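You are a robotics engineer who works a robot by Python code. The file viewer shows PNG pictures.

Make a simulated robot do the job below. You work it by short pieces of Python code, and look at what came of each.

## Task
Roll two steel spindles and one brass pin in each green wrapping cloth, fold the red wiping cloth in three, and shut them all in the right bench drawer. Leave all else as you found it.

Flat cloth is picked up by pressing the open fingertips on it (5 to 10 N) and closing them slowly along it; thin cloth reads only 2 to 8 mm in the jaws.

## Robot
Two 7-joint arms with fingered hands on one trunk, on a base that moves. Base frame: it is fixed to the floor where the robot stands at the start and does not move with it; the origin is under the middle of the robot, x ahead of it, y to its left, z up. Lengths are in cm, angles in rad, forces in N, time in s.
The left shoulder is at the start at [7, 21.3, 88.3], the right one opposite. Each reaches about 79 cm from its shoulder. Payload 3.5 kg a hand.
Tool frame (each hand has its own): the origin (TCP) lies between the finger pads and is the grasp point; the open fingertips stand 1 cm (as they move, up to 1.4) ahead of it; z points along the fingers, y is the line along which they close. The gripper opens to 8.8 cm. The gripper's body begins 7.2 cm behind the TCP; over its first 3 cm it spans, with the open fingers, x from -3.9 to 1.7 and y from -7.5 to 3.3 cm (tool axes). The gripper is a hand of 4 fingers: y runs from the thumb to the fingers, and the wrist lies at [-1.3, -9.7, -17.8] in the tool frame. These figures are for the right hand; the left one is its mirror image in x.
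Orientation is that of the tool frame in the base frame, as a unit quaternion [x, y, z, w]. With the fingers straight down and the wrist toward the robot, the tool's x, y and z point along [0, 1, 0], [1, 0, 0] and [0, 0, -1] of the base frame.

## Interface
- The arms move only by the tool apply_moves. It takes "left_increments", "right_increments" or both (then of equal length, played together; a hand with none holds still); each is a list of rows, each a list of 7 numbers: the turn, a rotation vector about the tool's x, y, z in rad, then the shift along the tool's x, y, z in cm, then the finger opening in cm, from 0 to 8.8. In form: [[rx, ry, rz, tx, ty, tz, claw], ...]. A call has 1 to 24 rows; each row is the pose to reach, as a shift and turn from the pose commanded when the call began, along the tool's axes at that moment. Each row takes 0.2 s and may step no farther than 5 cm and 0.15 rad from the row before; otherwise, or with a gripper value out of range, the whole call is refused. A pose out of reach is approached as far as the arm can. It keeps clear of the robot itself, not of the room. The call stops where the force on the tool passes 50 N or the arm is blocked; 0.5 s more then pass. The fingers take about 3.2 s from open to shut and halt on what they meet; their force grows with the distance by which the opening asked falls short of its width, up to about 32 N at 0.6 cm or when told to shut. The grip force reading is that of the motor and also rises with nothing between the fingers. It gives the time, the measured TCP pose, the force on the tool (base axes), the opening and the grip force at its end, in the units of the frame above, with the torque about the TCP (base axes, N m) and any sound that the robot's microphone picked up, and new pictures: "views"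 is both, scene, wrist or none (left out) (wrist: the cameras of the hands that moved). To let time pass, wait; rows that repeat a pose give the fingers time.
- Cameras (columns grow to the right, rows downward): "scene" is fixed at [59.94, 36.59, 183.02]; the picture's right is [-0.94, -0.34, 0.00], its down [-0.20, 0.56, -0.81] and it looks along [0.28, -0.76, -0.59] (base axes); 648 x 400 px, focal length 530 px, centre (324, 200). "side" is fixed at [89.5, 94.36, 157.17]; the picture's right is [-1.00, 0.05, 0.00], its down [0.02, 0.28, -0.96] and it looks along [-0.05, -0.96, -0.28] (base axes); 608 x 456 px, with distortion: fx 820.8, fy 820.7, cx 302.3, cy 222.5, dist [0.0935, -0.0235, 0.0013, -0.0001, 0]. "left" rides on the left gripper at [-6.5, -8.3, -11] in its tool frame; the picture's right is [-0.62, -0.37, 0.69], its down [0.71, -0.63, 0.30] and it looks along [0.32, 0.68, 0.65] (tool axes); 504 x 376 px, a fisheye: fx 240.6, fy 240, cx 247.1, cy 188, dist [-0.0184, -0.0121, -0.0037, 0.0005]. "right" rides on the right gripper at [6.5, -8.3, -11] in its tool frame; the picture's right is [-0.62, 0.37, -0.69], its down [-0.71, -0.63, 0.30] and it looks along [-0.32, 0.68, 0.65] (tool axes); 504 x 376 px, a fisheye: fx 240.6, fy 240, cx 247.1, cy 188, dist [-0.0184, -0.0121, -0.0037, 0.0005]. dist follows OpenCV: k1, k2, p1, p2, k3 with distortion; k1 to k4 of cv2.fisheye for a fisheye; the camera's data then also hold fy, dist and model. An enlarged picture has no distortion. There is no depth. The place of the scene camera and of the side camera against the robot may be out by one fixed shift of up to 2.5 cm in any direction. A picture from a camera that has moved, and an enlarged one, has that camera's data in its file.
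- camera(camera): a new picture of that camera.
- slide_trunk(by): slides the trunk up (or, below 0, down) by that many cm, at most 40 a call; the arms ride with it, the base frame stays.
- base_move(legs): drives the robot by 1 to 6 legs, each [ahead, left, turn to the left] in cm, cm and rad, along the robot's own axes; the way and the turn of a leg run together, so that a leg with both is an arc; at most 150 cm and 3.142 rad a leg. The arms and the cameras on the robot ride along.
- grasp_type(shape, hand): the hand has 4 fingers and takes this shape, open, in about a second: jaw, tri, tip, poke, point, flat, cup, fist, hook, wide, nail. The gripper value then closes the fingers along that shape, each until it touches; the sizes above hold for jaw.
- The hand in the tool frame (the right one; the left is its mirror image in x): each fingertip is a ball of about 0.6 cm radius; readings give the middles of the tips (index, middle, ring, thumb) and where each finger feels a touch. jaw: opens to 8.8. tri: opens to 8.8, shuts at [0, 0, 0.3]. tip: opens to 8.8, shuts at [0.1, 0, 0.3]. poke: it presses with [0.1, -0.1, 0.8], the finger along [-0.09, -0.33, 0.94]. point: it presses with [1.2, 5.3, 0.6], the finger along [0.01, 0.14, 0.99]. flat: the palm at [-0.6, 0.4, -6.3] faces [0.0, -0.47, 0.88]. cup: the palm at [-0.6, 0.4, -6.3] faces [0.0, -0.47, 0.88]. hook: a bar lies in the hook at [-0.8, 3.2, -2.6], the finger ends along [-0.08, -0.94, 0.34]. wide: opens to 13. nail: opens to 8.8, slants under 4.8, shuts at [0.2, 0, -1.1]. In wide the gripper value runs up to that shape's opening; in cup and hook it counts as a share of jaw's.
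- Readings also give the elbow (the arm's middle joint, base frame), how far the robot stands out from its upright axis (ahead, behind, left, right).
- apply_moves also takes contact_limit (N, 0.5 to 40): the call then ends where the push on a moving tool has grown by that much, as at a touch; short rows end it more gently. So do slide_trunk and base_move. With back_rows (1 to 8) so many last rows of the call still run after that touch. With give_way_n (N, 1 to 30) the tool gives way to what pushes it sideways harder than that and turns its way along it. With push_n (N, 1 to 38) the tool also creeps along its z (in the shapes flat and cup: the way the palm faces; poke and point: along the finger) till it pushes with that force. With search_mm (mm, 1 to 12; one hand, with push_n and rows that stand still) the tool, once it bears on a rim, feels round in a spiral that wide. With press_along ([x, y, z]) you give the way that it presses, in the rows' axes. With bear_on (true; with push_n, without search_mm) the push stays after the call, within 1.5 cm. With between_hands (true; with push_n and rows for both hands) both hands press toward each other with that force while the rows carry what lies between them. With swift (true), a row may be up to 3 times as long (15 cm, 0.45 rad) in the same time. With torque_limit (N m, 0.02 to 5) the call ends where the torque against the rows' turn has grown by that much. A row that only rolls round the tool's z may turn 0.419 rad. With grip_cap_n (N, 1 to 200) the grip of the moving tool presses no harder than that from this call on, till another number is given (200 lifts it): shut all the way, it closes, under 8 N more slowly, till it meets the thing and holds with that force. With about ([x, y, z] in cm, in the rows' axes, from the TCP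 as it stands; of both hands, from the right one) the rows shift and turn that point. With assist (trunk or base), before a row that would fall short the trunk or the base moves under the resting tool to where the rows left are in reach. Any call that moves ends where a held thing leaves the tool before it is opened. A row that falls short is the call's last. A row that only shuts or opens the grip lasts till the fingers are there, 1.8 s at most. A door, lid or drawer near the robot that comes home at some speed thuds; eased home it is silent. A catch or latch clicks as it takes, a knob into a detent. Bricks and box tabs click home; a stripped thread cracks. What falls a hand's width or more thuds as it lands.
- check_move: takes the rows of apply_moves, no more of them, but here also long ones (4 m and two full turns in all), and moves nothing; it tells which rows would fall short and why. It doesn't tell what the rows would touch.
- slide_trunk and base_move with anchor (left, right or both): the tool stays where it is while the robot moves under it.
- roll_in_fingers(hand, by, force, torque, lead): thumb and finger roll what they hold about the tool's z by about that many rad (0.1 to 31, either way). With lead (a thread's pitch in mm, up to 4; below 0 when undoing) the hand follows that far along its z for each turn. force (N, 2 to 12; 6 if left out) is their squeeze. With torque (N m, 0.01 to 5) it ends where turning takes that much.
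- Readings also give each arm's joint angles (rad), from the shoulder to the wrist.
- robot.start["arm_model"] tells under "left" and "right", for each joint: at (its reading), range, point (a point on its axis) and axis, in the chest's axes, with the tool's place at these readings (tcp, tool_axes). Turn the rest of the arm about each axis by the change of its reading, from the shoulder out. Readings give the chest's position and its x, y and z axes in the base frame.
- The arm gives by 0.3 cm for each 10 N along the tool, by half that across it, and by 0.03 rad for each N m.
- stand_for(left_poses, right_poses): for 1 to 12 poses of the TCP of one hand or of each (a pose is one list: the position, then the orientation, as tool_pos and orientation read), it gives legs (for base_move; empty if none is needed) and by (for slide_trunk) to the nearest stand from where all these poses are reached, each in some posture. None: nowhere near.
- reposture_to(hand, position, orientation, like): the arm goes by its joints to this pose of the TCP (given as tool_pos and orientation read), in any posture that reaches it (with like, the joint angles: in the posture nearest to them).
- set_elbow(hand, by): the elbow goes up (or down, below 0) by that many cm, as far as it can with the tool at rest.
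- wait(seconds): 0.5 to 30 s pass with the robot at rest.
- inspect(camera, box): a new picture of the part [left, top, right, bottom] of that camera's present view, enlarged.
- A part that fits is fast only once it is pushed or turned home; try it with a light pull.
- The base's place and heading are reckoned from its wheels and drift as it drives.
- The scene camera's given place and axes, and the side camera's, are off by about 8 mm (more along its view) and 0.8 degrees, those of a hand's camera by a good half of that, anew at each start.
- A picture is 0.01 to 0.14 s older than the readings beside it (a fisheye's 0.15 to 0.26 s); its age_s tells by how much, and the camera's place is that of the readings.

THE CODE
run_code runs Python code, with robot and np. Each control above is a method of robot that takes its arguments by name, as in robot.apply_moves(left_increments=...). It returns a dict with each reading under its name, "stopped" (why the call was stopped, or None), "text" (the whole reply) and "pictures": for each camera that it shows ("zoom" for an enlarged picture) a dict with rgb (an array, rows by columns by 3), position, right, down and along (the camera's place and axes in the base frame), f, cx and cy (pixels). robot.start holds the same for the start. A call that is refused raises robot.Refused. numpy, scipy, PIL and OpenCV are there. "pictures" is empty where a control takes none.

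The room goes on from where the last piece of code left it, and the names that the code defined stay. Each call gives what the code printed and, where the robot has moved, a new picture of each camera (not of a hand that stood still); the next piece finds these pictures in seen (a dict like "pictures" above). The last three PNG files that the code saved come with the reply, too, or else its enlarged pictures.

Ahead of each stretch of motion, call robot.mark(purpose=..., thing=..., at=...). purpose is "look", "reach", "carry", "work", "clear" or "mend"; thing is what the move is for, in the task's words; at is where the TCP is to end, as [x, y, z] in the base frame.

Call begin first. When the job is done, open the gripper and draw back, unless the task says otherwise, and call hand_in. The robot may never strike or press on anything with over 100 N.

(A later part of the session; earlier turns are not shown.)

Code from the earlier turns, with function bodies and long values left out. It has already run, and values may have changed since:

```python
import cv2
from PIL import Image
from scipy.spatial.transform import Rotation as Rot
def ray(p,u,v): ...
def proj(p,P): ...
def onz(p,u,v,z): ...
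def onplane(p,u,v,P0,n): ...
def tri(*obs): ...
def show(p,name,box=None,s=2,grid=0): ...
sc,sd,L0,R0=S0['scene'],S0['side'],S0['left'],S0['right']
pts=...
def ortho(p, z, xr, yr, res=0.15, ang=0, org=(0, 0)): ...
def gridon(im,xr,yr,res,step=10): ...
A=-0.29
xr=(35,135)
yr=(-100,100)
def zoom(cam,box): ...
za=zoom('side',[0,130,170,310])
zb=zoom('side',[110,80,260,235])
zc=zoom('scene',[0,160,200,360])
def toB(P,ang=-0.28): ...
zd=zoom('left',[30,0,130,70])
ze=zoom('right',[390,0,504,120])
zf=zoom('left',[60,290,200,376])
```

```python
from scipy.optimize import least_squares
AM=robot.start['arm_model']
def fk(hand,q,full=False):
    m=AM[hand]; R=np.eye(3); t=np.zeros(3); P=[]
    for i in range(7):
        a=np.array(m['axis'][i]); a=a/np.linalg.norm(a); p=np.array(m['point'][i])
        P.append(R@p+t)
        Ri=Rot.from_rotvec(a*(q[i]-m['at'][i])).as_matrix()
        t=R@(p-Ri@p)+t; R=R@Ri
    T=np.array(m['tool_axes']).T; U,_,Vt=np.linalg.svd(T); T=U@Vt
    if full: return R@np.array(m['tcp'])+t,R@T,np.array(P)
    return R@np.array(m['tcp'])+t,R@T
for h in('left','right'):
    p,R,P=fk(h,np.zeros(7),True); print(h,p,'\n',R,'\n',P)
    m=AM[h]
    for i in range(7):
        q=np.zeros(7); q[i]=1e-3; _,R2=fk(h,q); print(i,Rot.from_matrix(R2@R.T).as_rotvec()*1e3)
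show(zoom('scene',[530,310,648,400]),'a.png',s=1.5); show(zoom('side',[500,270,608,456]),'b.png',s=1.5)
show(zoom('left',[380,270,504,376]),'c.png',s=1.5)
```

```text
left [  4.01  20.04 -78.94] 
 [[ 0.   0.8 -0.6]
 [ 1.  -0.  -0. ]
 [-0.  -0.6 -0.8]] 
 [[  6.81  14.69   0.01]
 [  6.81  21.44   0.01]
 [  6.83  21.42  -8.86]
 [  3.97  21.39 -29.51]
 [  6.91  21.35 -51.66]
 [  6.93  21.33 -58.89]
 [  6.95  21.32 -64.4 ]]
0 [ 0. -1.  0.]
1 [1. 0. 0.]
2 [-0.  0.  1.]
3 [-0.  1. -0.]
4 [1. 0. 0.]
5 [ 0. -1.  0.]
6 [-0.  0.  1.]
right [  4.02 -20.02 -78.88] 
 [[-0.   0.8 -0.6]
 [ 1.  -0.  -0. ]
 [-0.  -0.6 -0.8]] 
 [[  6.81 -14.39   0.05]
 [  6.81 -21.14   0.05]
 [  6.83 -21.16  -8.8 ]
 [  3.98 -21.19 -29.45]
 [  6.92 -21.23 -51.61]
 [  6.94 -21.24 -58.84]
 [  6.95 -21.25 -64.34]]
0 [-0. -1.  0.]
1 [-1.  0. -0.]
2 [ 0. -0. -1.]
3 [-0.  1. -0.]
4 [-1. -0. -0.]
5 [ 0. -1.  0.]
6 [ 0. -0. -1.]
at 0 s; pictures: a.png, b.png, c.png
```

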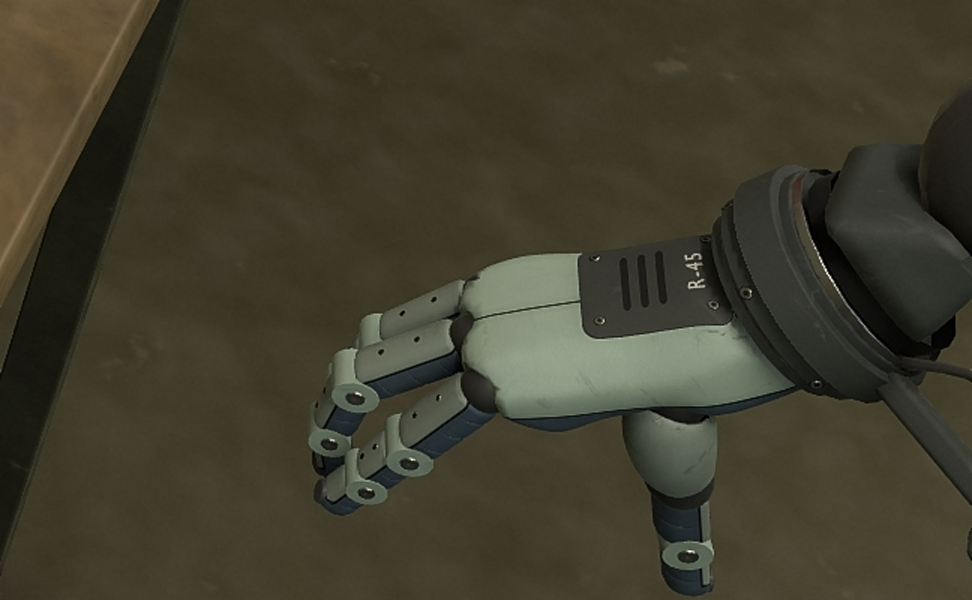

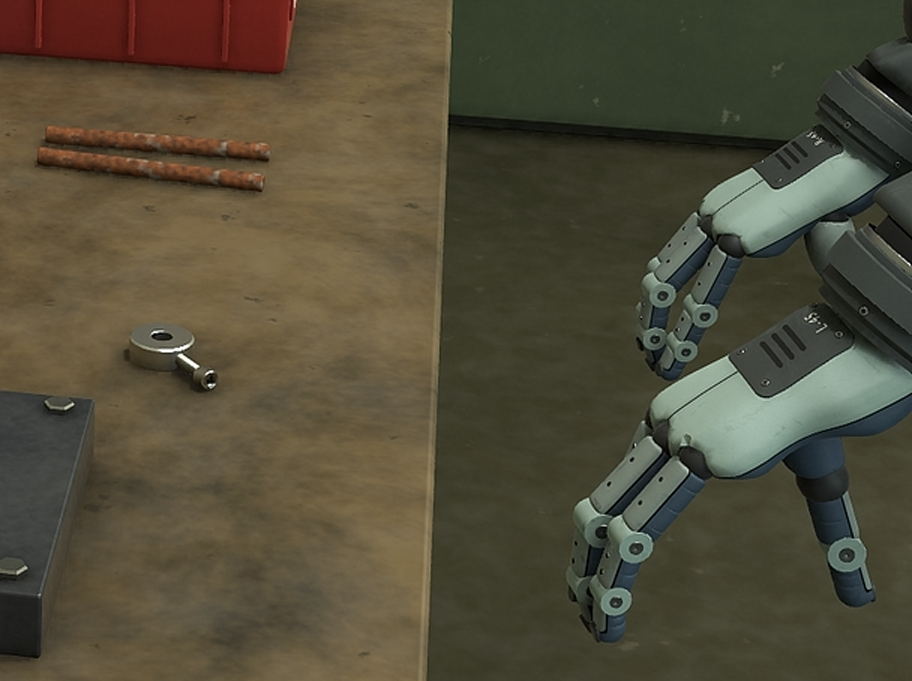

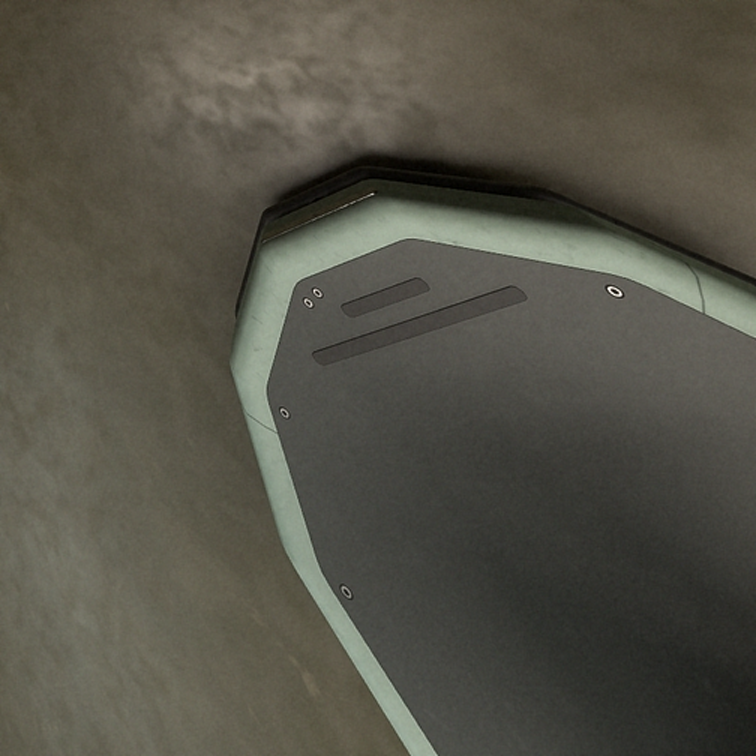

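```python
zs1=zoom('scene',[530,310,648,400]); zs2=zoom('side',[500,270,608,456]); zb0=zoom('left',[380,270,504,376])
print('base front',onz(zb0,215,139,20),onz(zb0,215,139,10),onz(zb0,215,139,30))
ST=dict(robot.start)
def pose(h,st=None):
    st=st or ST
    return np.array(st[h+'_tool_pos'],float),Rot.from_quat(st[h+'_orientation']).as_matrix()
def tips(h,st=None):
    st=st or ST
    p,R=pose(h,st); return p+np.array(st[h+'_fingertips'])@R.T
print(proj(zs1,tips('right'))*1.5, proj(zs2,tips('left'))*1.5, proj(zs2,tips('right'))*1.5,sep='\n')
def corr(p,x):
    q=dict(p); Rm=Rot.from_rotvec(x[3:6]).as_matrix()
    q['position']=np.array(p['position'])+x[:3]
    for k in('right','down','along'): q[k]=Rm@np.array(p[k])
    return q
OBS={ # name: list of (camkey, picture, u, v)
'g1fL':[('sd',za,97.3,412.7),('sc',zc,38.7,364.7),('L',zd,365,418.7)],
'g1fR':[('sd',za,319.3,282.7),('sc',zc,298.7,197.3),('L',zd,414,234),('R',ze,167,42.7)],
'g1rL':[('sd',za,59.3,390),('sc',zc,20.7,344)],
'g2fL':[('sd',za,354.7,248.7),('sc',zc,340,163.3),('L',zd,417,172.7),('R',ze,187,69.3)],
'g2fR':[('sd',za,491,160),('sc',zc,508,49),('R',ze,245,244.7)],
'rfL':[('sd',za,519.5,169),('sc',zc,546,39),('R',ze,234,300.7)],
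'rfR':[('sd',zb,460,260),('sc',sc,336.5,136),('R',ze,286,440.7)],
'oil':[('sd',sd,242,346),('sc',sc,240,358),('L',L0,159,16),('R',ze,39,97)],
'die':[('sd',sd,411,360),('sc',sc,430.5,342.5),('R',R0,321,81)],
'boltL':[('sd',sd,370.5,423.5),('L',L0,262,51.5)],
'pressFL':[('sd',sd,378.5,446),('L',L0,272.5,73)],
'pressFR':[('sd',sd,392,378.5),('sc',sc,398,370)],
'bc':[('sc',sc,564,229),('sd',sd,490,267)],'flange':[('sc',sc,299,68),('sd',sd,181,98)],'cab':[('sc',sc,486,127),('sd',sd,375,173)],
}
KN=[('sc',zs1,688/1.5,575/1.5,tips('right')[3]),('sc',zs1,338/1.5,497/1.5,tips('right')[0]),('sd',zs2,855/1.5,588/1.5,tips('left')[3]),('sd',zs2,612/1.5,625/1.5,tips('left')[2]),('sd',zs2,672/1.5,365/1.5,tips('right')[0])]
names=list(OBS); cams=['sc','sd','L','R']
def res(x):
    sh=x[:3]; C={c:x[3+6*i:9+6*i].copy() for i,c in enumerate(cams)}; r=list(sh/1.5)
    for c in cams:
        f=c in('sc','sd'); r+=list(C[c][:3]/(0.6 if f else 0.4))+list(C[c][3:]/(0.009 if f else 0.007))
        if f: C[c][:3]+=sh
    P=x[27:].reshape(-1,3)
    for i,n in enumerate(names):
        for c,p,u,v in OBS[n]:
            o,d=ray(corr(p,C[c]),u,v); w=P[i]-o; r+=list(np.cross(d,w)/np.linalg.norm(w)/(0.002 if p['f']>300 else 0.005))
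    for c,p,u,v,K in KN:
        o,d=ray(corr(p,C[c]),u,v); r+=list(np.cross(d,K-o)/0.4)
    return np.array(r)
x0=np.concatenate([np.zeros(27)]+[tri(*[(p,u,v) for c,p,u,v in OBS[n]])[0] for n in names])
so=least_squares(res,x0); x=so.x; print(so.cost, x[:3]); 
CC={c:x[3+6*i:9+6*i].copy() for i,c in enumerate(cams)}
for c in('sc','sd'): CC[c][:3]+=x[:3]
for c in cams: print(c,CC[c][:3],np.degrees(CC[c][3:]))
for n,P in zip(names,x[27:].reshape(-1,3)): print(n,P,toB(P))
```

```text
base front [25.54 -0.84 20.  ] [23.8   0.64 10.  ] [27.28 -2.32 30.  ]
[[358.4  361.01]
 [354.9  328.44]
 [354.56 285.27]
 [697.48 437.96]]
[[536.6  532.74]
 [545.8  552.26]
 [559.86 564.84]
 [795.98 527.81]]
[[624.45 313.29]
 [613.83 303.99]
 [603.35 285.56]
 [809.91 303.08]]
7.469117167599454 [ 0.45 -1.42  1.42]
sc [ 0.5  -1.88  1.65] [-0.74 -0.1  -0.36]
sd [ 0.47 -1.19  1.42] [-0.24 -0.21  0.51]
L [ 0.11 -0.23 -0.1 ] [-0.12  0.17 -0.13]
R [0.09 0.06 0.09] [ 0.15 -0.    0.15]
g1fL [117.76   2.56 124.1 ] [112.47  35.01 124.1 ]
g1fR [111.56 -19.7  123.13] [112.66  11.9  123.13]
g1rL [119.57   1.99 124.99] [114.36  34.96 124.99]
g2fL [110.19 -24.09 123.8 ] [112.56   7.3  123.8 ]
g2fR [104.34 -46.16 123.5 ] [113.03 -15.52 123.5 ]
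rfL [102.9  -52.04 121.31] [113.27 -21.58 121.31]
rfR [ 96.02 -74.77 121.48] [112.94 -45.32 121.48]
oil [ 94.01 -16.19 108.15] [ 94.83  10.42 108.15]
die [ 63.87 -45.57  91.03] [ 73.98 -26.14  91.03]
boltL [ 74.74 -19.77  93.18] [77.3   1.65 93.18]
pressFL [ 73.59 -18.19  90.06] [75.75  2.86 90.06]
pressFR [ 68.92 -34.85  92.8 ] [ 75.86 -14.45  92.8 ]
bc [ 35.18 -99.42  90.05] [ 61.29 -85.83  90.05]
flange [107.75 -80.19 135.38] [125.71 -47.29 135.38]
cab [  62.2  -112.85  111.27] [ 90.97 -91.27 111.27]
at 0 s; pictures: 013_zoom.png, 014_zoom.png, 015_zoom.png
```

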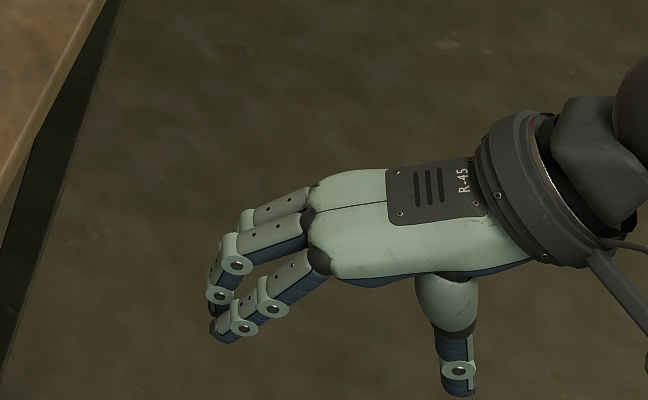

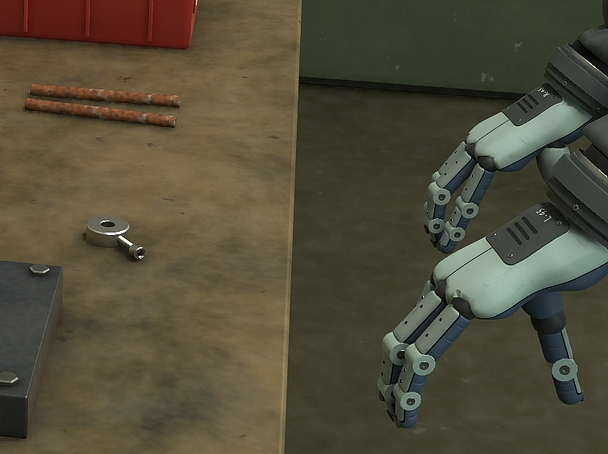

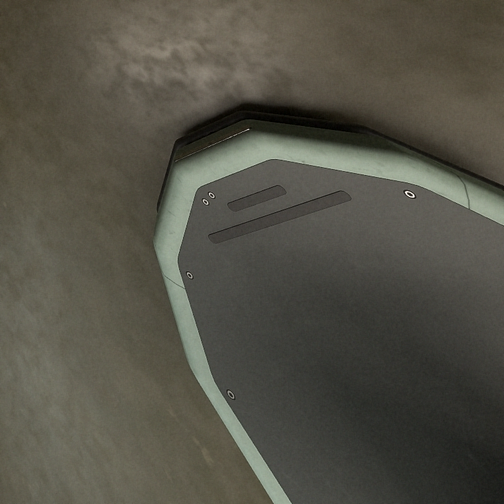

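```python
ANG=-0.283
RB=Rot.from_rotvec([0,0,ANG]).as_matrix()
def toB(P): return np.array(P,float)@RB
def fromB(P): return np.array(P,float)@RB.T
def upd(r):
    for k,v in r.items():
        if k not in('pictures','text'): ST[k]=v
    return r
def rep(r,hands=('left','right')):
    print('t',r.get('time'),'stopped:',r.get('stopped'))
    for h in hands:
        if h+'_tool_pos' in r:
            p,R=pose(h,r); print(h,'B',toB(p),'z',toB(R[:,2]),'y',toB(R[:,1]),'F',toB(r[h+'_wrist_force']),'w',r[h+'_grip_width'],'gf',r[h+'_grip_force'],'q',np.array(r[h+'_joint angles']))
    for k in r:
        if 'touch' in k or 'sound' in k or 'heard' in k: print(k,r[k])
robot.mark(purpose='reach',thing='green wrapping cloth',at=[49.4,-7.5,135.4])
r=upd(robot.slide_trunk(by=37)); print(r['text'])
```

```text
time: 5.0
left_tool_pos: [49.4, -7.5, 135.3]
left_orientation: [0.705, 0.71, 0.002, -0.003]
left_wrist_force: [0.0, 0.3, 0.0]
left_torque: [-0.03, 0.0, -0.02]
left_grip_width: 8.77
left_grip_force: 0.1
left_shape: jaw
left_fingertips: [[-0.48, 4.94, 0.23], [0.9, 5.01, 0.28], [2.29, 4.93, 0.02], [-0.02, -5.0, 0.1]]
left_joint angles: [2.803, -0.307, 0.841, 1.115, 0.946, -0.883, -0.073]
left_elbow: [18.02, 10.3, 150.51]
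right_tool_pos: [32.91, -45.87, 126.09]
right_orientation: [0.708, 0.706, -0.001, -0.001]
right_wrist_force: [0.0, 0.2, -0.4]
right_torque: [-0.01, -0.03, -0.02]
right_grip_width: 8.77
right_grip_force: 0.0
right_shape: jaw
right_fingertips: [[0.51, 4.88, 0.18], [-0.88, 4.97, 0.32], [-2.31, 5.09, -0.05], [-0.04, -4.98, 0.12]]
right_joint angles: [2.754, -0.016, -1.545, 1.963, -1.326, -0.487, -0.429]
right_elbow: [18.19, -23.68, 152.6]
trunk travel left (down, up): [-81.6, 2.4]
robot x, y, heading: [0.0, 0.22, 0.001]
stands out: [56.0, 26.0, 28.0, 52.0]
chest position: [0.28, -0.22, 125.25]
chest axes: [[1.0, 0.0, -0.0023], [0.0, 1.0, 0.0017], [0.0023, -0.0017, 1.0]]
at 5 s; pictures: scene, right, left, side
```

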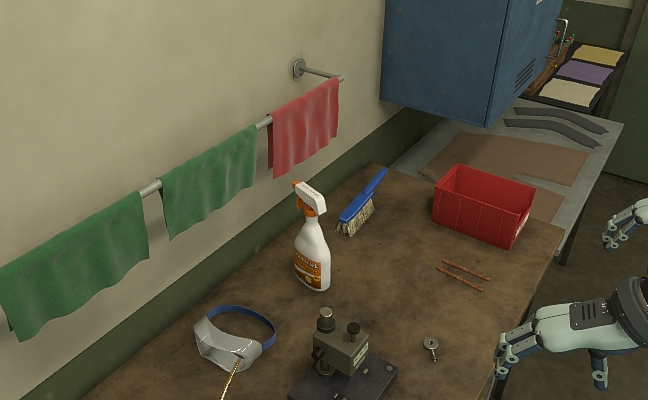

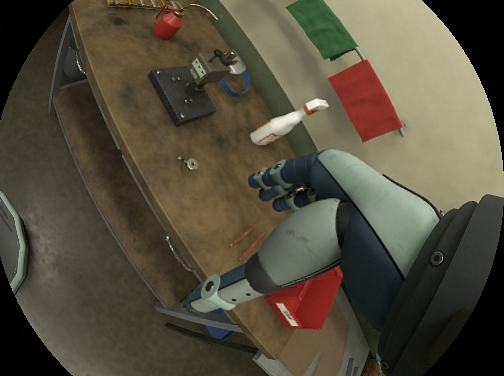

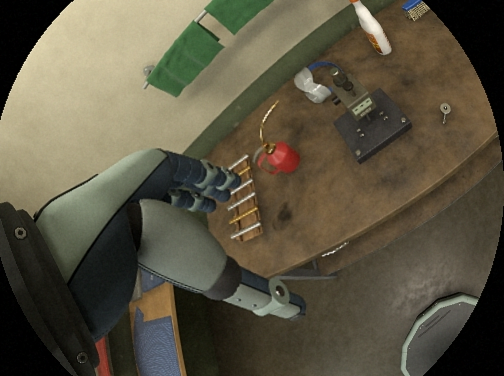

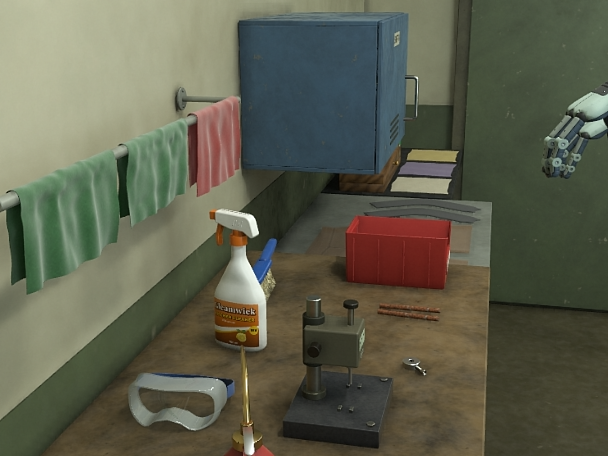

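```python
S1=dict(seen)
zl=zoom('left',[200,110,360,270]); zl2=zoom('left',[215,145,285,245])
xr=(50,130);yr=(-30,80)
Image.fromarray(gridon(ortho(zl,90,xr,yr,0.1,ANG),xr,yr,0.1)).save('a.png')
show(zl2,'b.png',s=2,grid=50)
xr=(45,130);yr=(-100,70)
Image.fromarray(gridon(ortho(S1['right'],90,xr,yr,0.13,ANG),xr,yr,0.13)).save('c.png')
```

```text
at 5 s; pictures: a.png, b.png, c.png
```

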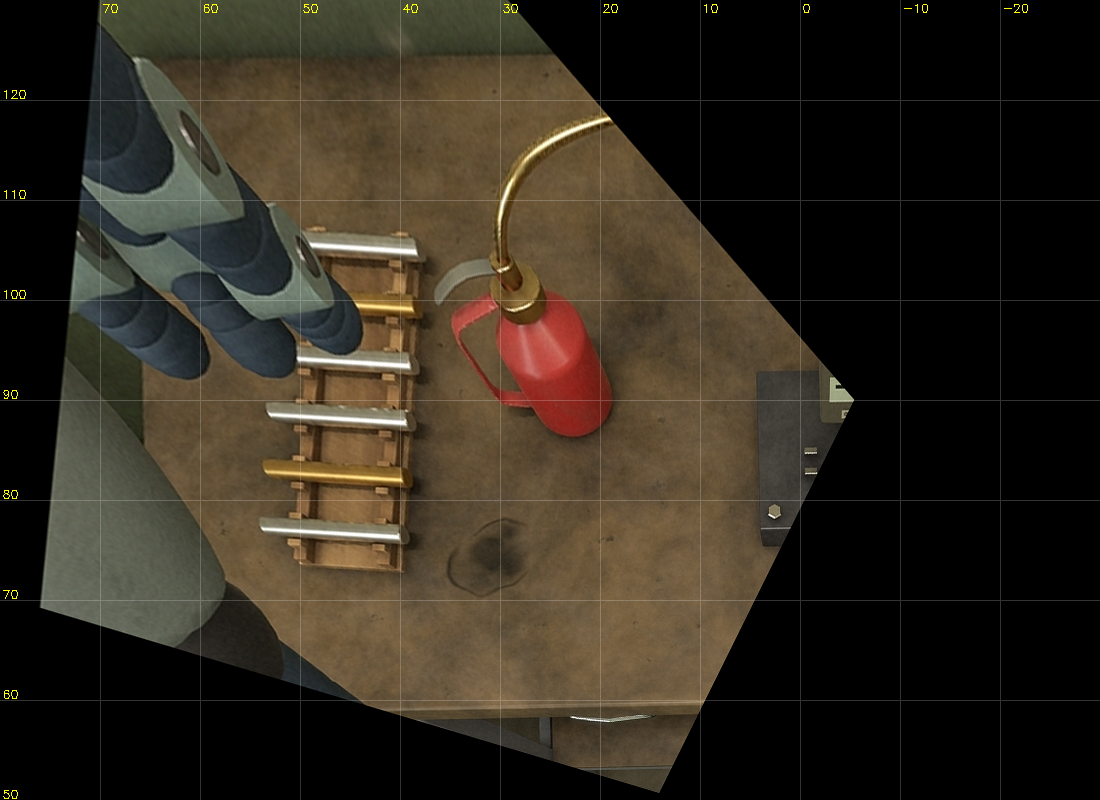

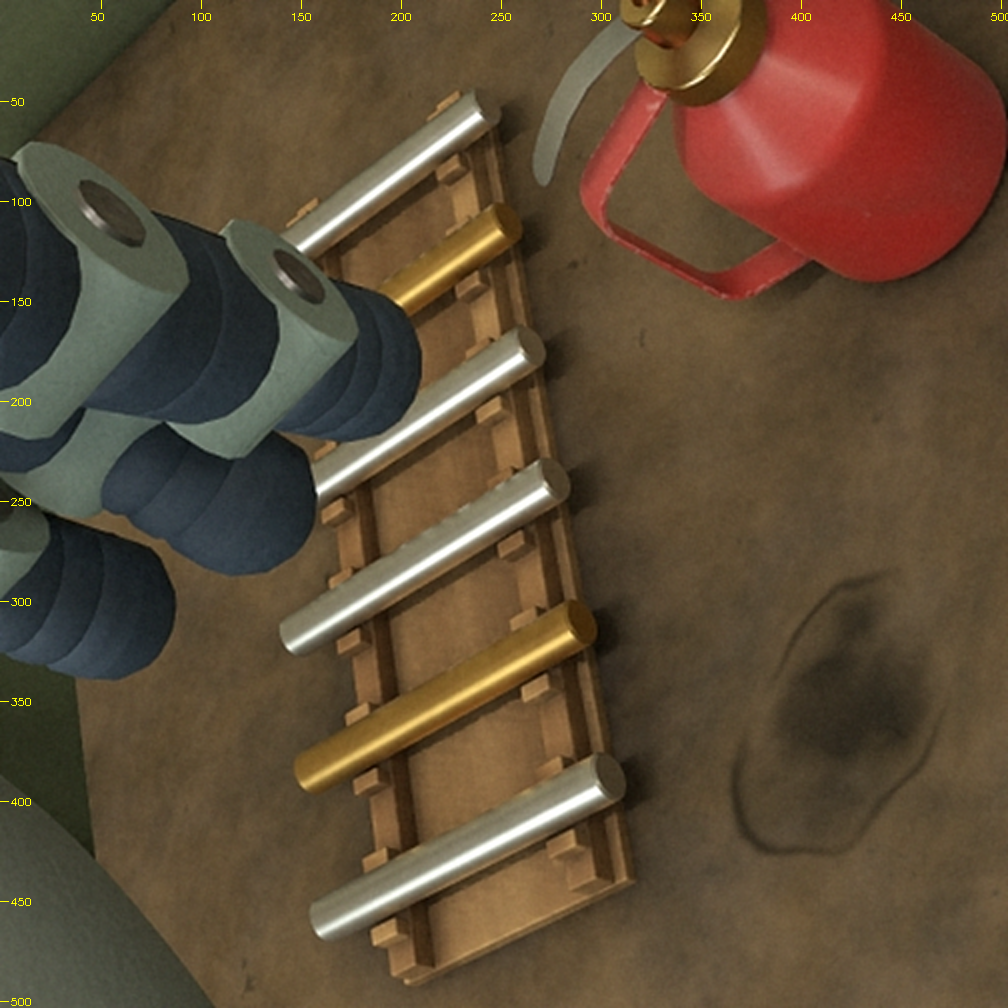

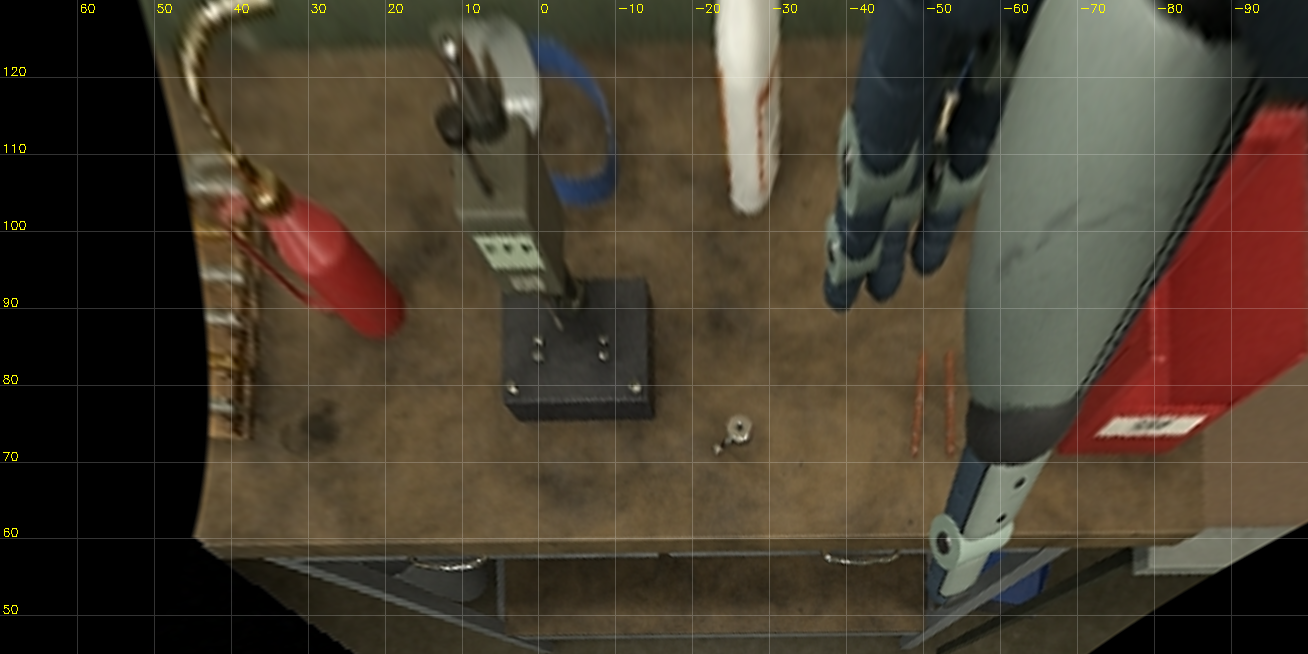

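```python
def ori(z,y):
    z=np.array(z,float); z/=np.linalg.norm(z); y=np.array(y,float); y-=z*(y@z); y/=np.linalg.norm(y)
    return np.stack([np.cross(y,z),y,z],1)
def rx(a): return Rot.from_rotvec([np.radians(a),0,0]).as_matrix()
def ry(a): return Rot.from_rotvec([0,np.radians(a),0]).as_matrix()
def rz(a): return Rot.from_rotvec([0,0,np.radians(a)]).as_matrix()
DOWN=ori([0,0,-1],[1,0,0])
SG={'left':1,'right':-1}
def side_or(h,psi=45,pitch=0):
    s=SG[h]; a=np.radians(psi)
    return ry(pitch)@ori([np.cos(a),-s*np.sin(a),0],[np.sin(a),s*np.cos(a),0])
QN={'left':np.array([0.4,0.6,-0.3,1.3,0,0,0.]),'right':np.array([0.4,0.6,-0.3,1.3,0,0,0.])}
def ik(h,p,R,q0,qn=None,w=0.3):
    lo,hi=np.array(AM[h]['range']).T
    qn=q0 if qn is None else qn
    def f(q):
        P,Rq=fk(h,q); return np.concatenate([(P-p)*5,Rot.from_matrix(Rq@R.T).as_rotvec()*100,w*(q-qn)])
    s=least_squares(f,np.clip(q0,lo+.03,hi-.03),bounds=(lo+.02,hi-.02)); P,Rq,J=fk(h,s.x,True)
    return s.x,np.linalg.norm(P-p),J
# which way does the elbow bend?
for h in SG: print(h,fk(h,[0,0,0,1.57,0,0,0])[0],fk(h,[0,0.5,0,1.57,0,0,0],True)[2][3],fk(h,[0,0,0.5,1.57,0,0,0])[0])
```

```text
left [-45.45  20.12 -29.58] [  3.97  35.54 -25.92] [-38.44  -4.81 -29.52]
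right [-45.45 -19.93 -29.53] [  3.97 -35.33 -25.82] [-38.44   5.   -29.56]
at 5 s; pictures: none, as the robot has not moved
```

```python
def ikB(h,pB,RBm,baseB,zc,q0,qn=None):
    return ik(h,np.array(pB)-np.array([baseB[0],baseB[1],zc]),RBm,np.array(q0,float),qn)
for zc in (125,115):
  for h,yy in(('left',33),('right',14)):
    q=np.array(ST[h+'_joint angles']); print(zc,h)
    for pB,Rm in[((95,yy+4*SG[h],128),side_or(h,45,10)),((113,yy,126),side_or(h,45,10)),((100,yy,140),side_or(h,45,20)),((84,yy-3,118),side_or(h,45,40)),((62,yy-3,92),side_or(h,45,50)),((63,20,92),ry(-30)@DOWN),((70,20,92),DOWN),((70,20,92),ry(50)@DOWN)]:
        q,e,J=ikB(h,pB,Rm,(33,22),zc,q); print('  ',pB,q,round(e,2),'elbow',J[3]+[33,22,zc])
```

```text
125 left
   (95, 37, 128) [2.45 0.72 0.72 2.02 0.33 0.71 0.89] 0.0 elbow [ 56.42  61.54 141.59]
   (113, 33, 126) [2.   0.26 0.77 1.02 0.15 0.31 0.86] 0.0 elbow [ 67.03  49.2  135.23]
   (100, 33, 140) [2.54 0.42 0.88 1.48 0.64 0.1  1.06] 0.0 elbow [ 57.02  53.44 146.97]
   (84, 30, 118) [2.55 0.45 0.83 2.26 0.8  0.35 1.62] 0.0 elbow [ 56.73  54.27 146.8 ]
   (62, 30, 92) [0.19 0.63 2.17 2.49 1.45 1.65 0.97] 1.7 elbow [ 46.18  58.89 100.51]
   (63, 20, 92) [ 1.23  0.09  0.88  2.24  0.    1.99 -0.89] 1.75 elbow [ 67.15  43.98 113.54]
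   (70, 20, 92) [ 0.68  0.31  1.72  2.12 -0.3   1.83 -2.  ] 0.0 elbow [ 58.34  49.59 102.69]
   (70, 20, 92) [ 0.33 -0.2   2.55  1.61 -0.3   1.99 -2.8 ] 4.3 elbow [51.36 36.07 98.71]
125 right
   (95, 10, 128) [ 2.71 -0.26 -0.11  2.01 -0.23  0.71  1.7 ] 0.0 elbow [ 54.26   8.04 149.94]
   (113, 14, 126) [ 2.13 -0.2  -0.1   1.   -0.06  0.28  1.77] 0.0 elbow [ 65.88   6.5  138.01]
   (100, 14, 140) [ 2.79 -0.21 -0.03  1.51 -0.17 -0.03  1.79] 0.0 elbow [ 52.44   7.02 151.17]
   (84, 11, 118) [ 2.89 -0.2   0.02  2.31 -0.22  0.32  1.7 ] 0.0 elbow [ 49.8    6.92 152.31]
   (62, 11, 92) [ 1.64 -0.38 -0.09  2.49 -0.55  1.61  1.39] 2.49 elbow [ 67.43  11.59 124.07]
   (63, 20, 92) [ 1.33  0.16  0.76  2.35 -0.    1.99 -0.78] 1.65 elbow [ 67.9   -1.88 115.97]
   (70, 20, 92) [ 0.73  0.45  1.62  2.22 -0.52  1.8  -2.12] 0.0 elbow [ 58.55  -9.53 104.57]
   (70, 20, 92) [ 0.27 -0.08  2.55  1.75 -0.38  1.99 -2.89] 4.61 elbow [50.04  4.68 97.5 ]
115 left
   (95, 37, 128) [2.63 0.68 0.81 1.88 0.54 0.44 1.  ] 0.0 elbow [ 53.46  60.3  135.21]
   (113, 33, 126) [2.13 0.2  0.8  0.87 0.28 0.1  0.89] 0.0 elbow [ 65.66  47.42 128.95]
   (100, 33, 140) [ 2.61  0.28  0.88  1.12  0.71 -0.21  0.98] 0.0 elbow [ 55.99  49.4  139.11]
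   (84, 30, 118) [2.76 0.48 0.9  2.13 0.85 0.01 1.54] 0.0 elbow [ 51.49  55.21 139.57]
   (62, 30, 92) [ 2.05 -0.38  1.09  2.49  1.45  0.33  2.89] 6.97 elbow [ 63.85  30.09 126.07]
   (63, 20, 92) [ 2.33 -0.38  1.26  2.49  1.45  0.36  1.28] 3.98 elbow [ 59.55  29.92 132.51]
   (70, 20, 92) [ 2.19 -0.18  1.15  2.21  1.25  0.26  0.77] 0.0 elbow [ 63.78  35.68 130.62]
   (70, 20, 92) [ 2.   -0.01  1.05  1.56  1.05 -0.67  0.01] 0.0 elbow [ 67.14  40.57 126.12]
115 right
   (95, 10, 128) [ 2.88 -0.38 -0.28  1.89 -0.41  0.42  1.82] 0.0 elbow [ 49.6   11.15 141.09]
   (113, 14, 126) [ 2.23 -0.24 -0.26  0.86 -0.17  0.05  1.92] 0.0 elbow [ 64.31   7.17 130.52]
   (100, 14, 140) [ 2.78 -0.25 -0.22  1.17 -0.38 -0.33  1.97] 0.0 elbow [ 52.52   7.68 140.96]
   (84, 11, 118) [ 2.95 -0.38 -0.39  2.1  -0.77  0.    1.71] 2.13 elbow [ 47.76  10.88 141.81]
   (62, 11, 92) [ 2.01 -0.38  0.97  2.49  1.45  0.39  2.92] 8.62 elbow [ 64.5   14.07 124.8 ]
   (63, 20, 92) [ 2.31 -0.38  1.2   2.49  1.45  0.32  1.29] 4.26 elbow [ 59.97  14.36 132.1 ]
   (70, 20, 92) [ 2.19 -0.06  1.1   2.34  1.24  0.33  0.77] 0.0 elbow [ 64.33   5.18 131.17]
   (70, 20, 92) [ 2.02  0.12  1.03  1.68  1.05 -0.63 -0.03] 0.0 elbow [ 67.07  -0.08 126.68]
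at 5 s; pictures: none, as the robot has not moved
```

```python
def baseB():
    x,y,th=ST['robot x, y, heading']; b=toB([x,y,0]); return np.array([b[0],b[1],th-ANG])
def leg_to(xb,yb,thb=0.):
    x,y,th=ST['robot x, y, heading']; T=fromB([xb,yb,0]); d=np.array([T[0]-x,T[1]-y]); dth=ANG+thb-th
    a=th+dth/2; k=np.sinc(dth/2/np.pi)
    return [float((np.cos(a)*d[0]+np.sin(a)*d[1])/k),float((-np.sin(a)*d[0]+np.cos(a)*d[1])/k),float(dth)]
def poseB(h,st=None):
    p,R=pose(h,st); return toB(p),RB.T@R
def mark(purpose,thing,atB): robot.mark(purpose=purpose,thing=thing,at=[round(float(v),1) for v in fromB(atB)])
lg=leg_to(32,22); print(lg)
mark('reach','green wrapping cloth',[81.4,14.3,135])
r=upd(robot.base_move(legs=[lg])); rep(r); print(baseB(),r['stands out'])
```

```text
[34.93964911361664, 17.089381062535583, -0.284]
t 8.1 stopped: None
left B [ 81.4   14.21 135.28] z [-0.    0.01 -1.  ] y [ 1.    0.01 -0.  ] F [-0.03  0.82  0.1 ] w 8.77 gf 0.0 q [ 2.8  -0.31  0.84  1.11  0.95 -0.89 -0.07]
right B [ 65.02 -24.14 126.17] z [-0.01 -0.   -1.  ] y [ 1.   -0.   -0.01] F [ 0.18 -0.26 -0.1 ] w 8.77 gf 0.0 q [ 2.75 -0.02 -1.54  1.96 -1.33 -0.49 -0.43]
[31.73 21.32  0.  ] [56.0, 26.0, 28.0, 52.0]
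at 8 s; pictures: scene, right, left, side
```

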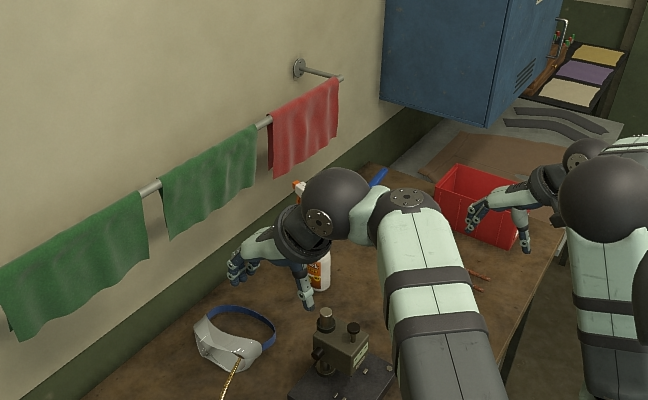

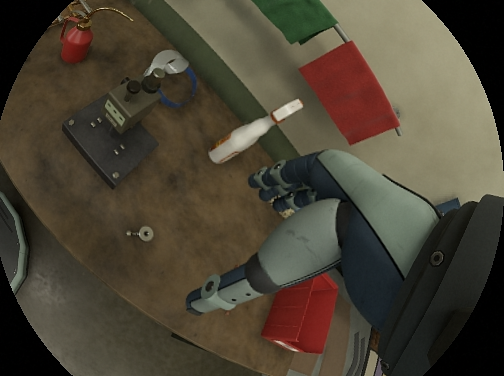

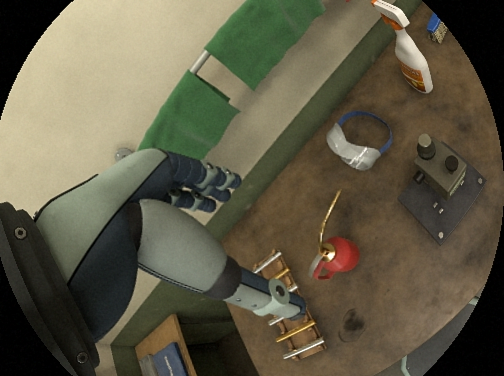

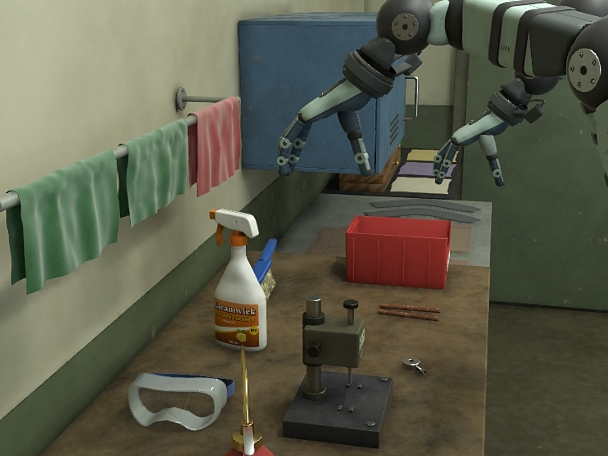

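```python
S2=dict(seen); ST2=dict(ST)
zl3=zoom('left',[240,220,440,376])
xr=(52,112);yr=(-10,66)
Image.fromarray(gridon(ortho(zl3,90,xr,yr,0.07,ANG),xr,yr,0.07,5)).save('a.png')
from scipy.spatial.transform import Slerp
from scipy.interpolate import PchipInterpolator
CMD={}
def cur(h):
    p,R=poseB(h); return p,R,ST[h+'_grip_width']
def path(h,wps,start=None,smooth=True):
    """wps: list of (n_rows, pB, RB, width); gives one pose per row"""
    p0,R0,w0=start or cur(h)
    t=[0];P=[np.array(p0,float)];Rs=[R0];W=[wps[0][3] if w0 is None else w0]
    for n,p,R,w in wps:
        t.append(t[-1]+n);P.append(P[-1] if p is None else np.array(p,float));Rs.append(Rs[-1] if R is None else R);W.append(W[-1] if w is None else w)
    ts=np.arange(1,t[-1]+1); P=np.array(P)
    Pi=PchipInterpolator(t,P)(ts) if smooth and len(t)>2 else np.stack([np.interp(ts,t,P[:,i]) for i in range(3)],1)
    Ri=Slerp(t,Rot.from_matrix(np.array(Rs)))(ts).as_matrix()
    Wi=[W[int(np.searchsorted(t,k))] for k in ts]
    return list(zip(Pi,Ri,Wi))
def rows(h,ps,start=None):
    p0,R0=(start or cur(h))[:2]
    return [[float(v) for v in np.r_[Rot.from_matrix(R0.T@R).as_rotvec(),R0.T@(p-p0),w]] for p,R,w in ps]
def steps(rw):
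    a=np.vstack([np.zeros(7),rw]); Rr=Rot.from_rotvec(a[:,:3])
    return np.linalg.norm(np.diff(a[:,3:6],axis=0),axis=1).max().round(2),(Rr[:-1].inv()*Rr[1:]).magnitude().max().round(3)
def mk(left,right,smooth=True):
    kw={}
    for h,w in(('left',left),('right',right)):
        if w: kw[h+'_increments']=rows(h,path(h,w,smooth=smooth))
    return kw
def chk(left=None,right=None,smooth=True):
    kw=mk(left,right,smooth); print({k:(len(v),steps(v)) for k,v in kw.items()}); print(robot.check_move(**kw)['text'])
def go(left=None,right=None,smooth=True,quiet=False,**k):
    kw=mk(left,right,smooth); r=upd(robot.apply_moves(**kw,**k))
    if not quiet: rep(r,[h for h,w in(('left',left),('right',right)) if w])
    extra=[l for l in r['text'].split('\n') if l.split(':')[0] not in ST or 'touch' in l or 'sound' in l]
    if extra and not quiet: print(extra)
    return r
OL=side_or('left',45,12); OR=side_or('right',42,12)
Lw=[(18,(105,40,126.5),OL,3.5)]; Rw=[(18,(105,8,126.5),OR,3.5)]
chk(Lw,Rw)
```

```text
{'left_increments': (18, (np.float64(2.0), np.float64(0.092))), 'right_increments': (18, (np.float64(2.85), np.float64(0.093)))}
every row is in reach
left fingertips at the last pose, as now bent (base frame): [[116.2, 11.4, 126.4], [116.0, 11.5, 125.0], [115.6, 11.8, 123.6], [107.5, 6.7, 127.3]]
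right fingertips at the last pose, as now bent (base frame): [[105.2, -25.8, 126.4], [105.0, -25.8, 125.0], [104.5, -25.9, 123.7], [100.8, -17.0, 127.3]]
at 8 s; pictures: scene, side, a.png
```

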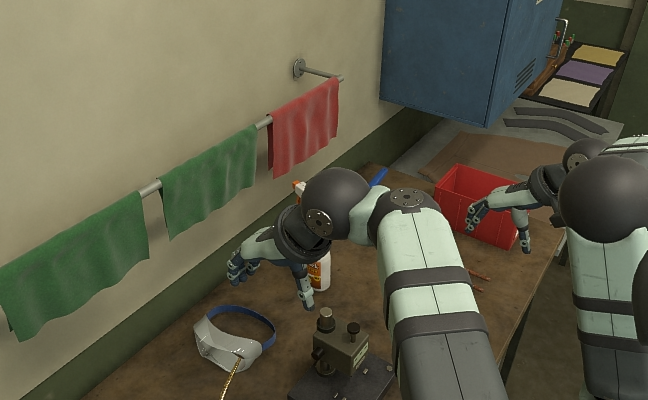

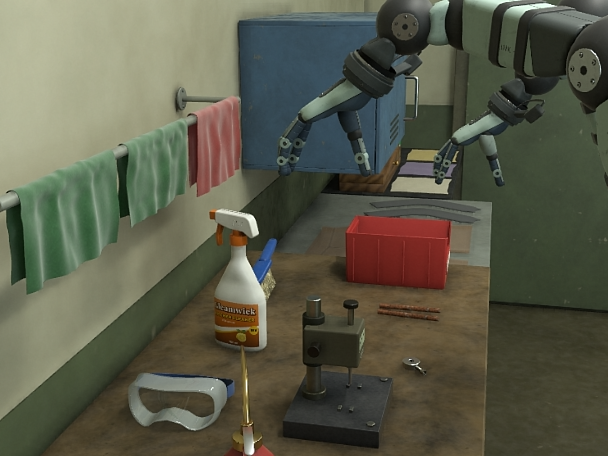

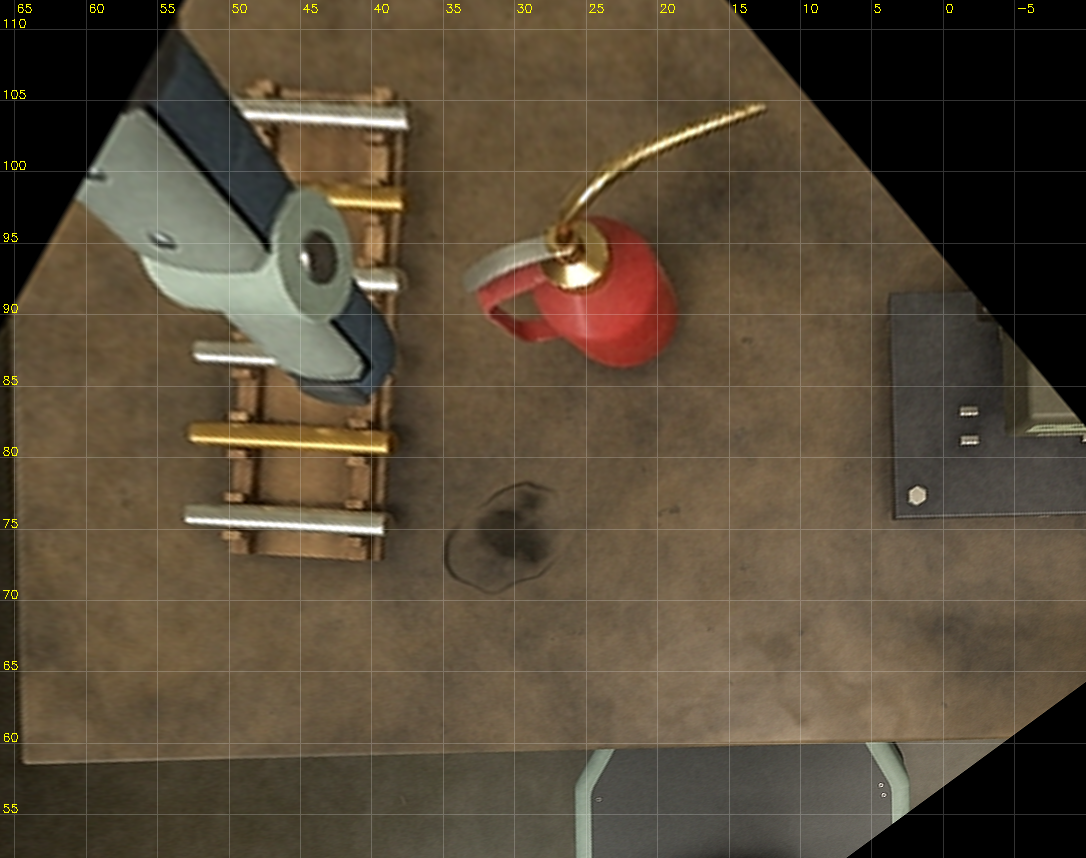

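```python
mark('reach','green wrapping cloth',[106,39,126.5])
r=go([(16,(106,39,126.5),OL,3.0)],[(16,(106,9,126.5),OR,3.0)])
print(ST['left_fingertips'],ST['right_fingertips'],toB(ST['left_elbow']),toB(ST['right_elbow']))
```

```text
t 12.5 stopped: None
left B [105.86  39.04 126.49] z [ 0.69 -0.71 -0.15] y [ 0.69  0.71 -0.15] F [ 1.57 -1.11 -0.8 ] w 2.99 gf 0.0 q [2.12 0.63 0.9  1.47 0.21 0.42 0.66]
right B [105.89   9.07 126.53] z [ 0.73  0.67 -0.16] y [ 0.65 -0.75 -0.14] F [ 0.26  0.18 -0.7 ] w 2.75 gf 0.0 q [ 2.4  -0.17 -0.08  1.48 -0.07  0.45  1.73]
[[-0.51, 2.12, 0.31], [0.9, 2.12, 0.3], [2.21, 2.19, -0.02], [0.11, -2.17, 0.11]] [[0.51, 2.08, 0.29], [-0.95, 2.12, 0.37], [-2.26, 2.19, -0.01], [0.03, -2.27, 0.34]] [ 61.17  58.61 136.7 ] [ 60.56   5.22 144.8 ]
at 13 s; pictures: scene, right, left, side
```

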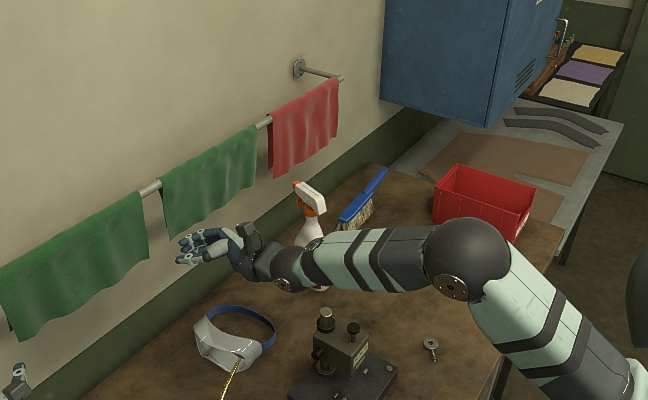

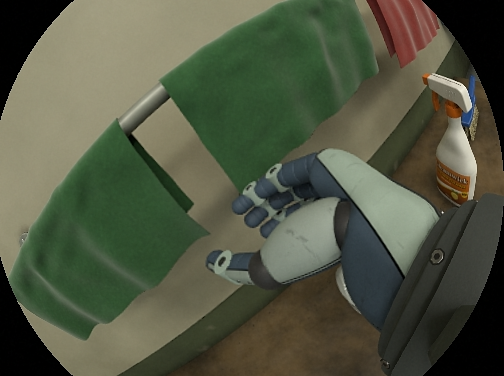

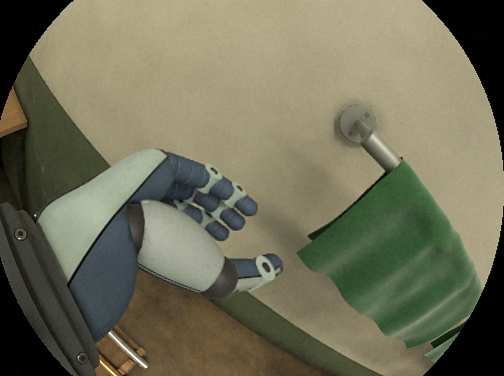

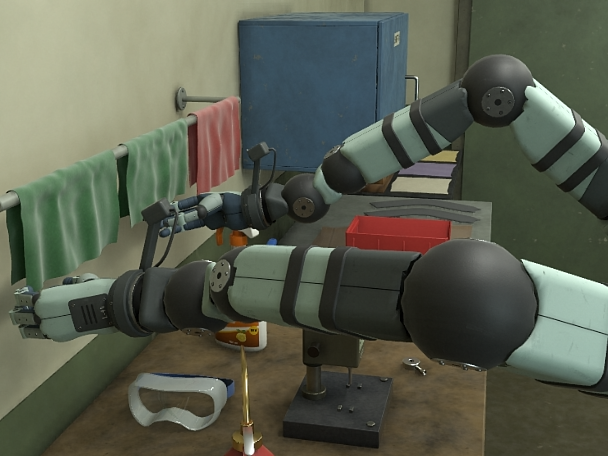

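```python
def Z(cam,box):
    p=zoom(cam,box)
    if cam=='scene': p=corr(p,CC['sc'])
    if cam=='side': p=corr(p,CC['sd'])
    return p
def draw(p,PB=(),hands=('left','right'),s=1.0,grid=50,rad=0.6):
    im=cv2.resize(np.ascontiguousarray(p['rgb']),None,fx=s,fy=s,interpolation=cv2.INTER_CUBIC)
    for h in hands:
        for T in tips(h):
            d=(T-p['position'])@p['along']
            if d>1:
                u,v=(proj(p,T)[0]+.5)*s
                if abs(u)<5000 and abs(v)<5000: cv2.circle(im,(int(u),int(v)),int(rad*p['f']/d*s),(255,0,255),1)
    for P in PB:
        u,v=(proj(p,fromB(P))[0]+.5)*s
        if abs(u)<5000 and abs(v)<5000: cv2.drawMarker(im,(int(u),int(v)),(255,255,0),cv2.MARKER_CROSS,8,1)
    if grid:
        for u in range(grid,p['rgb'].shape[1],grid):
            cv2.line(im,(int((u+.5)*s),0),(int((u+.5)*s),8),(255,255,0),1); cv2.putText(im,str(u),(int(u*s)-10,20),0,0.35,(255,255,0),1)
        for v in range(grid,p['rgb'].shape[0],grid):
            cv2.line(im,(0,int((v+.5)*s)),(8,int((v+.5)*s)),(255,255,0),1); cv2.putText(im,str(v),(10,int((v+.5)*s)+4),0,0.35,(255,255,0),1)
    return im
def save(name,*ims):
    H=max(i.shape[0] for i in ims)
    Image.fromarray(np.hstack([np.pad(i,((0,H-i.shape[0]),(0,0),(0,0))) for i in ims])).save(name)
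G={n:toB(P) for n,P in zip(names,x[27:].reshape(-1,3))}
cs=[G[k] for k in('g1fL','g1rL','g1fR','g2fL')]
p1=Z('left',[190,150,350,310]); p2=Z('right',[150,150,310,310]); p3=Z('side',[0,240,120,350]); p4=Z('scene',[130,200,250,290]); p5=Z('scene',[0,310,100,400]); p6=Z('side',[100,180,220,260])
save('a.png',draw(p1,cs,s=1.5),draw(p2,cs,s=1.5)); save('b.png',draw(p3,cs),draw(p6,cs)); save('c.png',draw(p4,cs),draw(p5,cs))
```

```text
at 13 s; pictures: a.png, b.png, c.png
```

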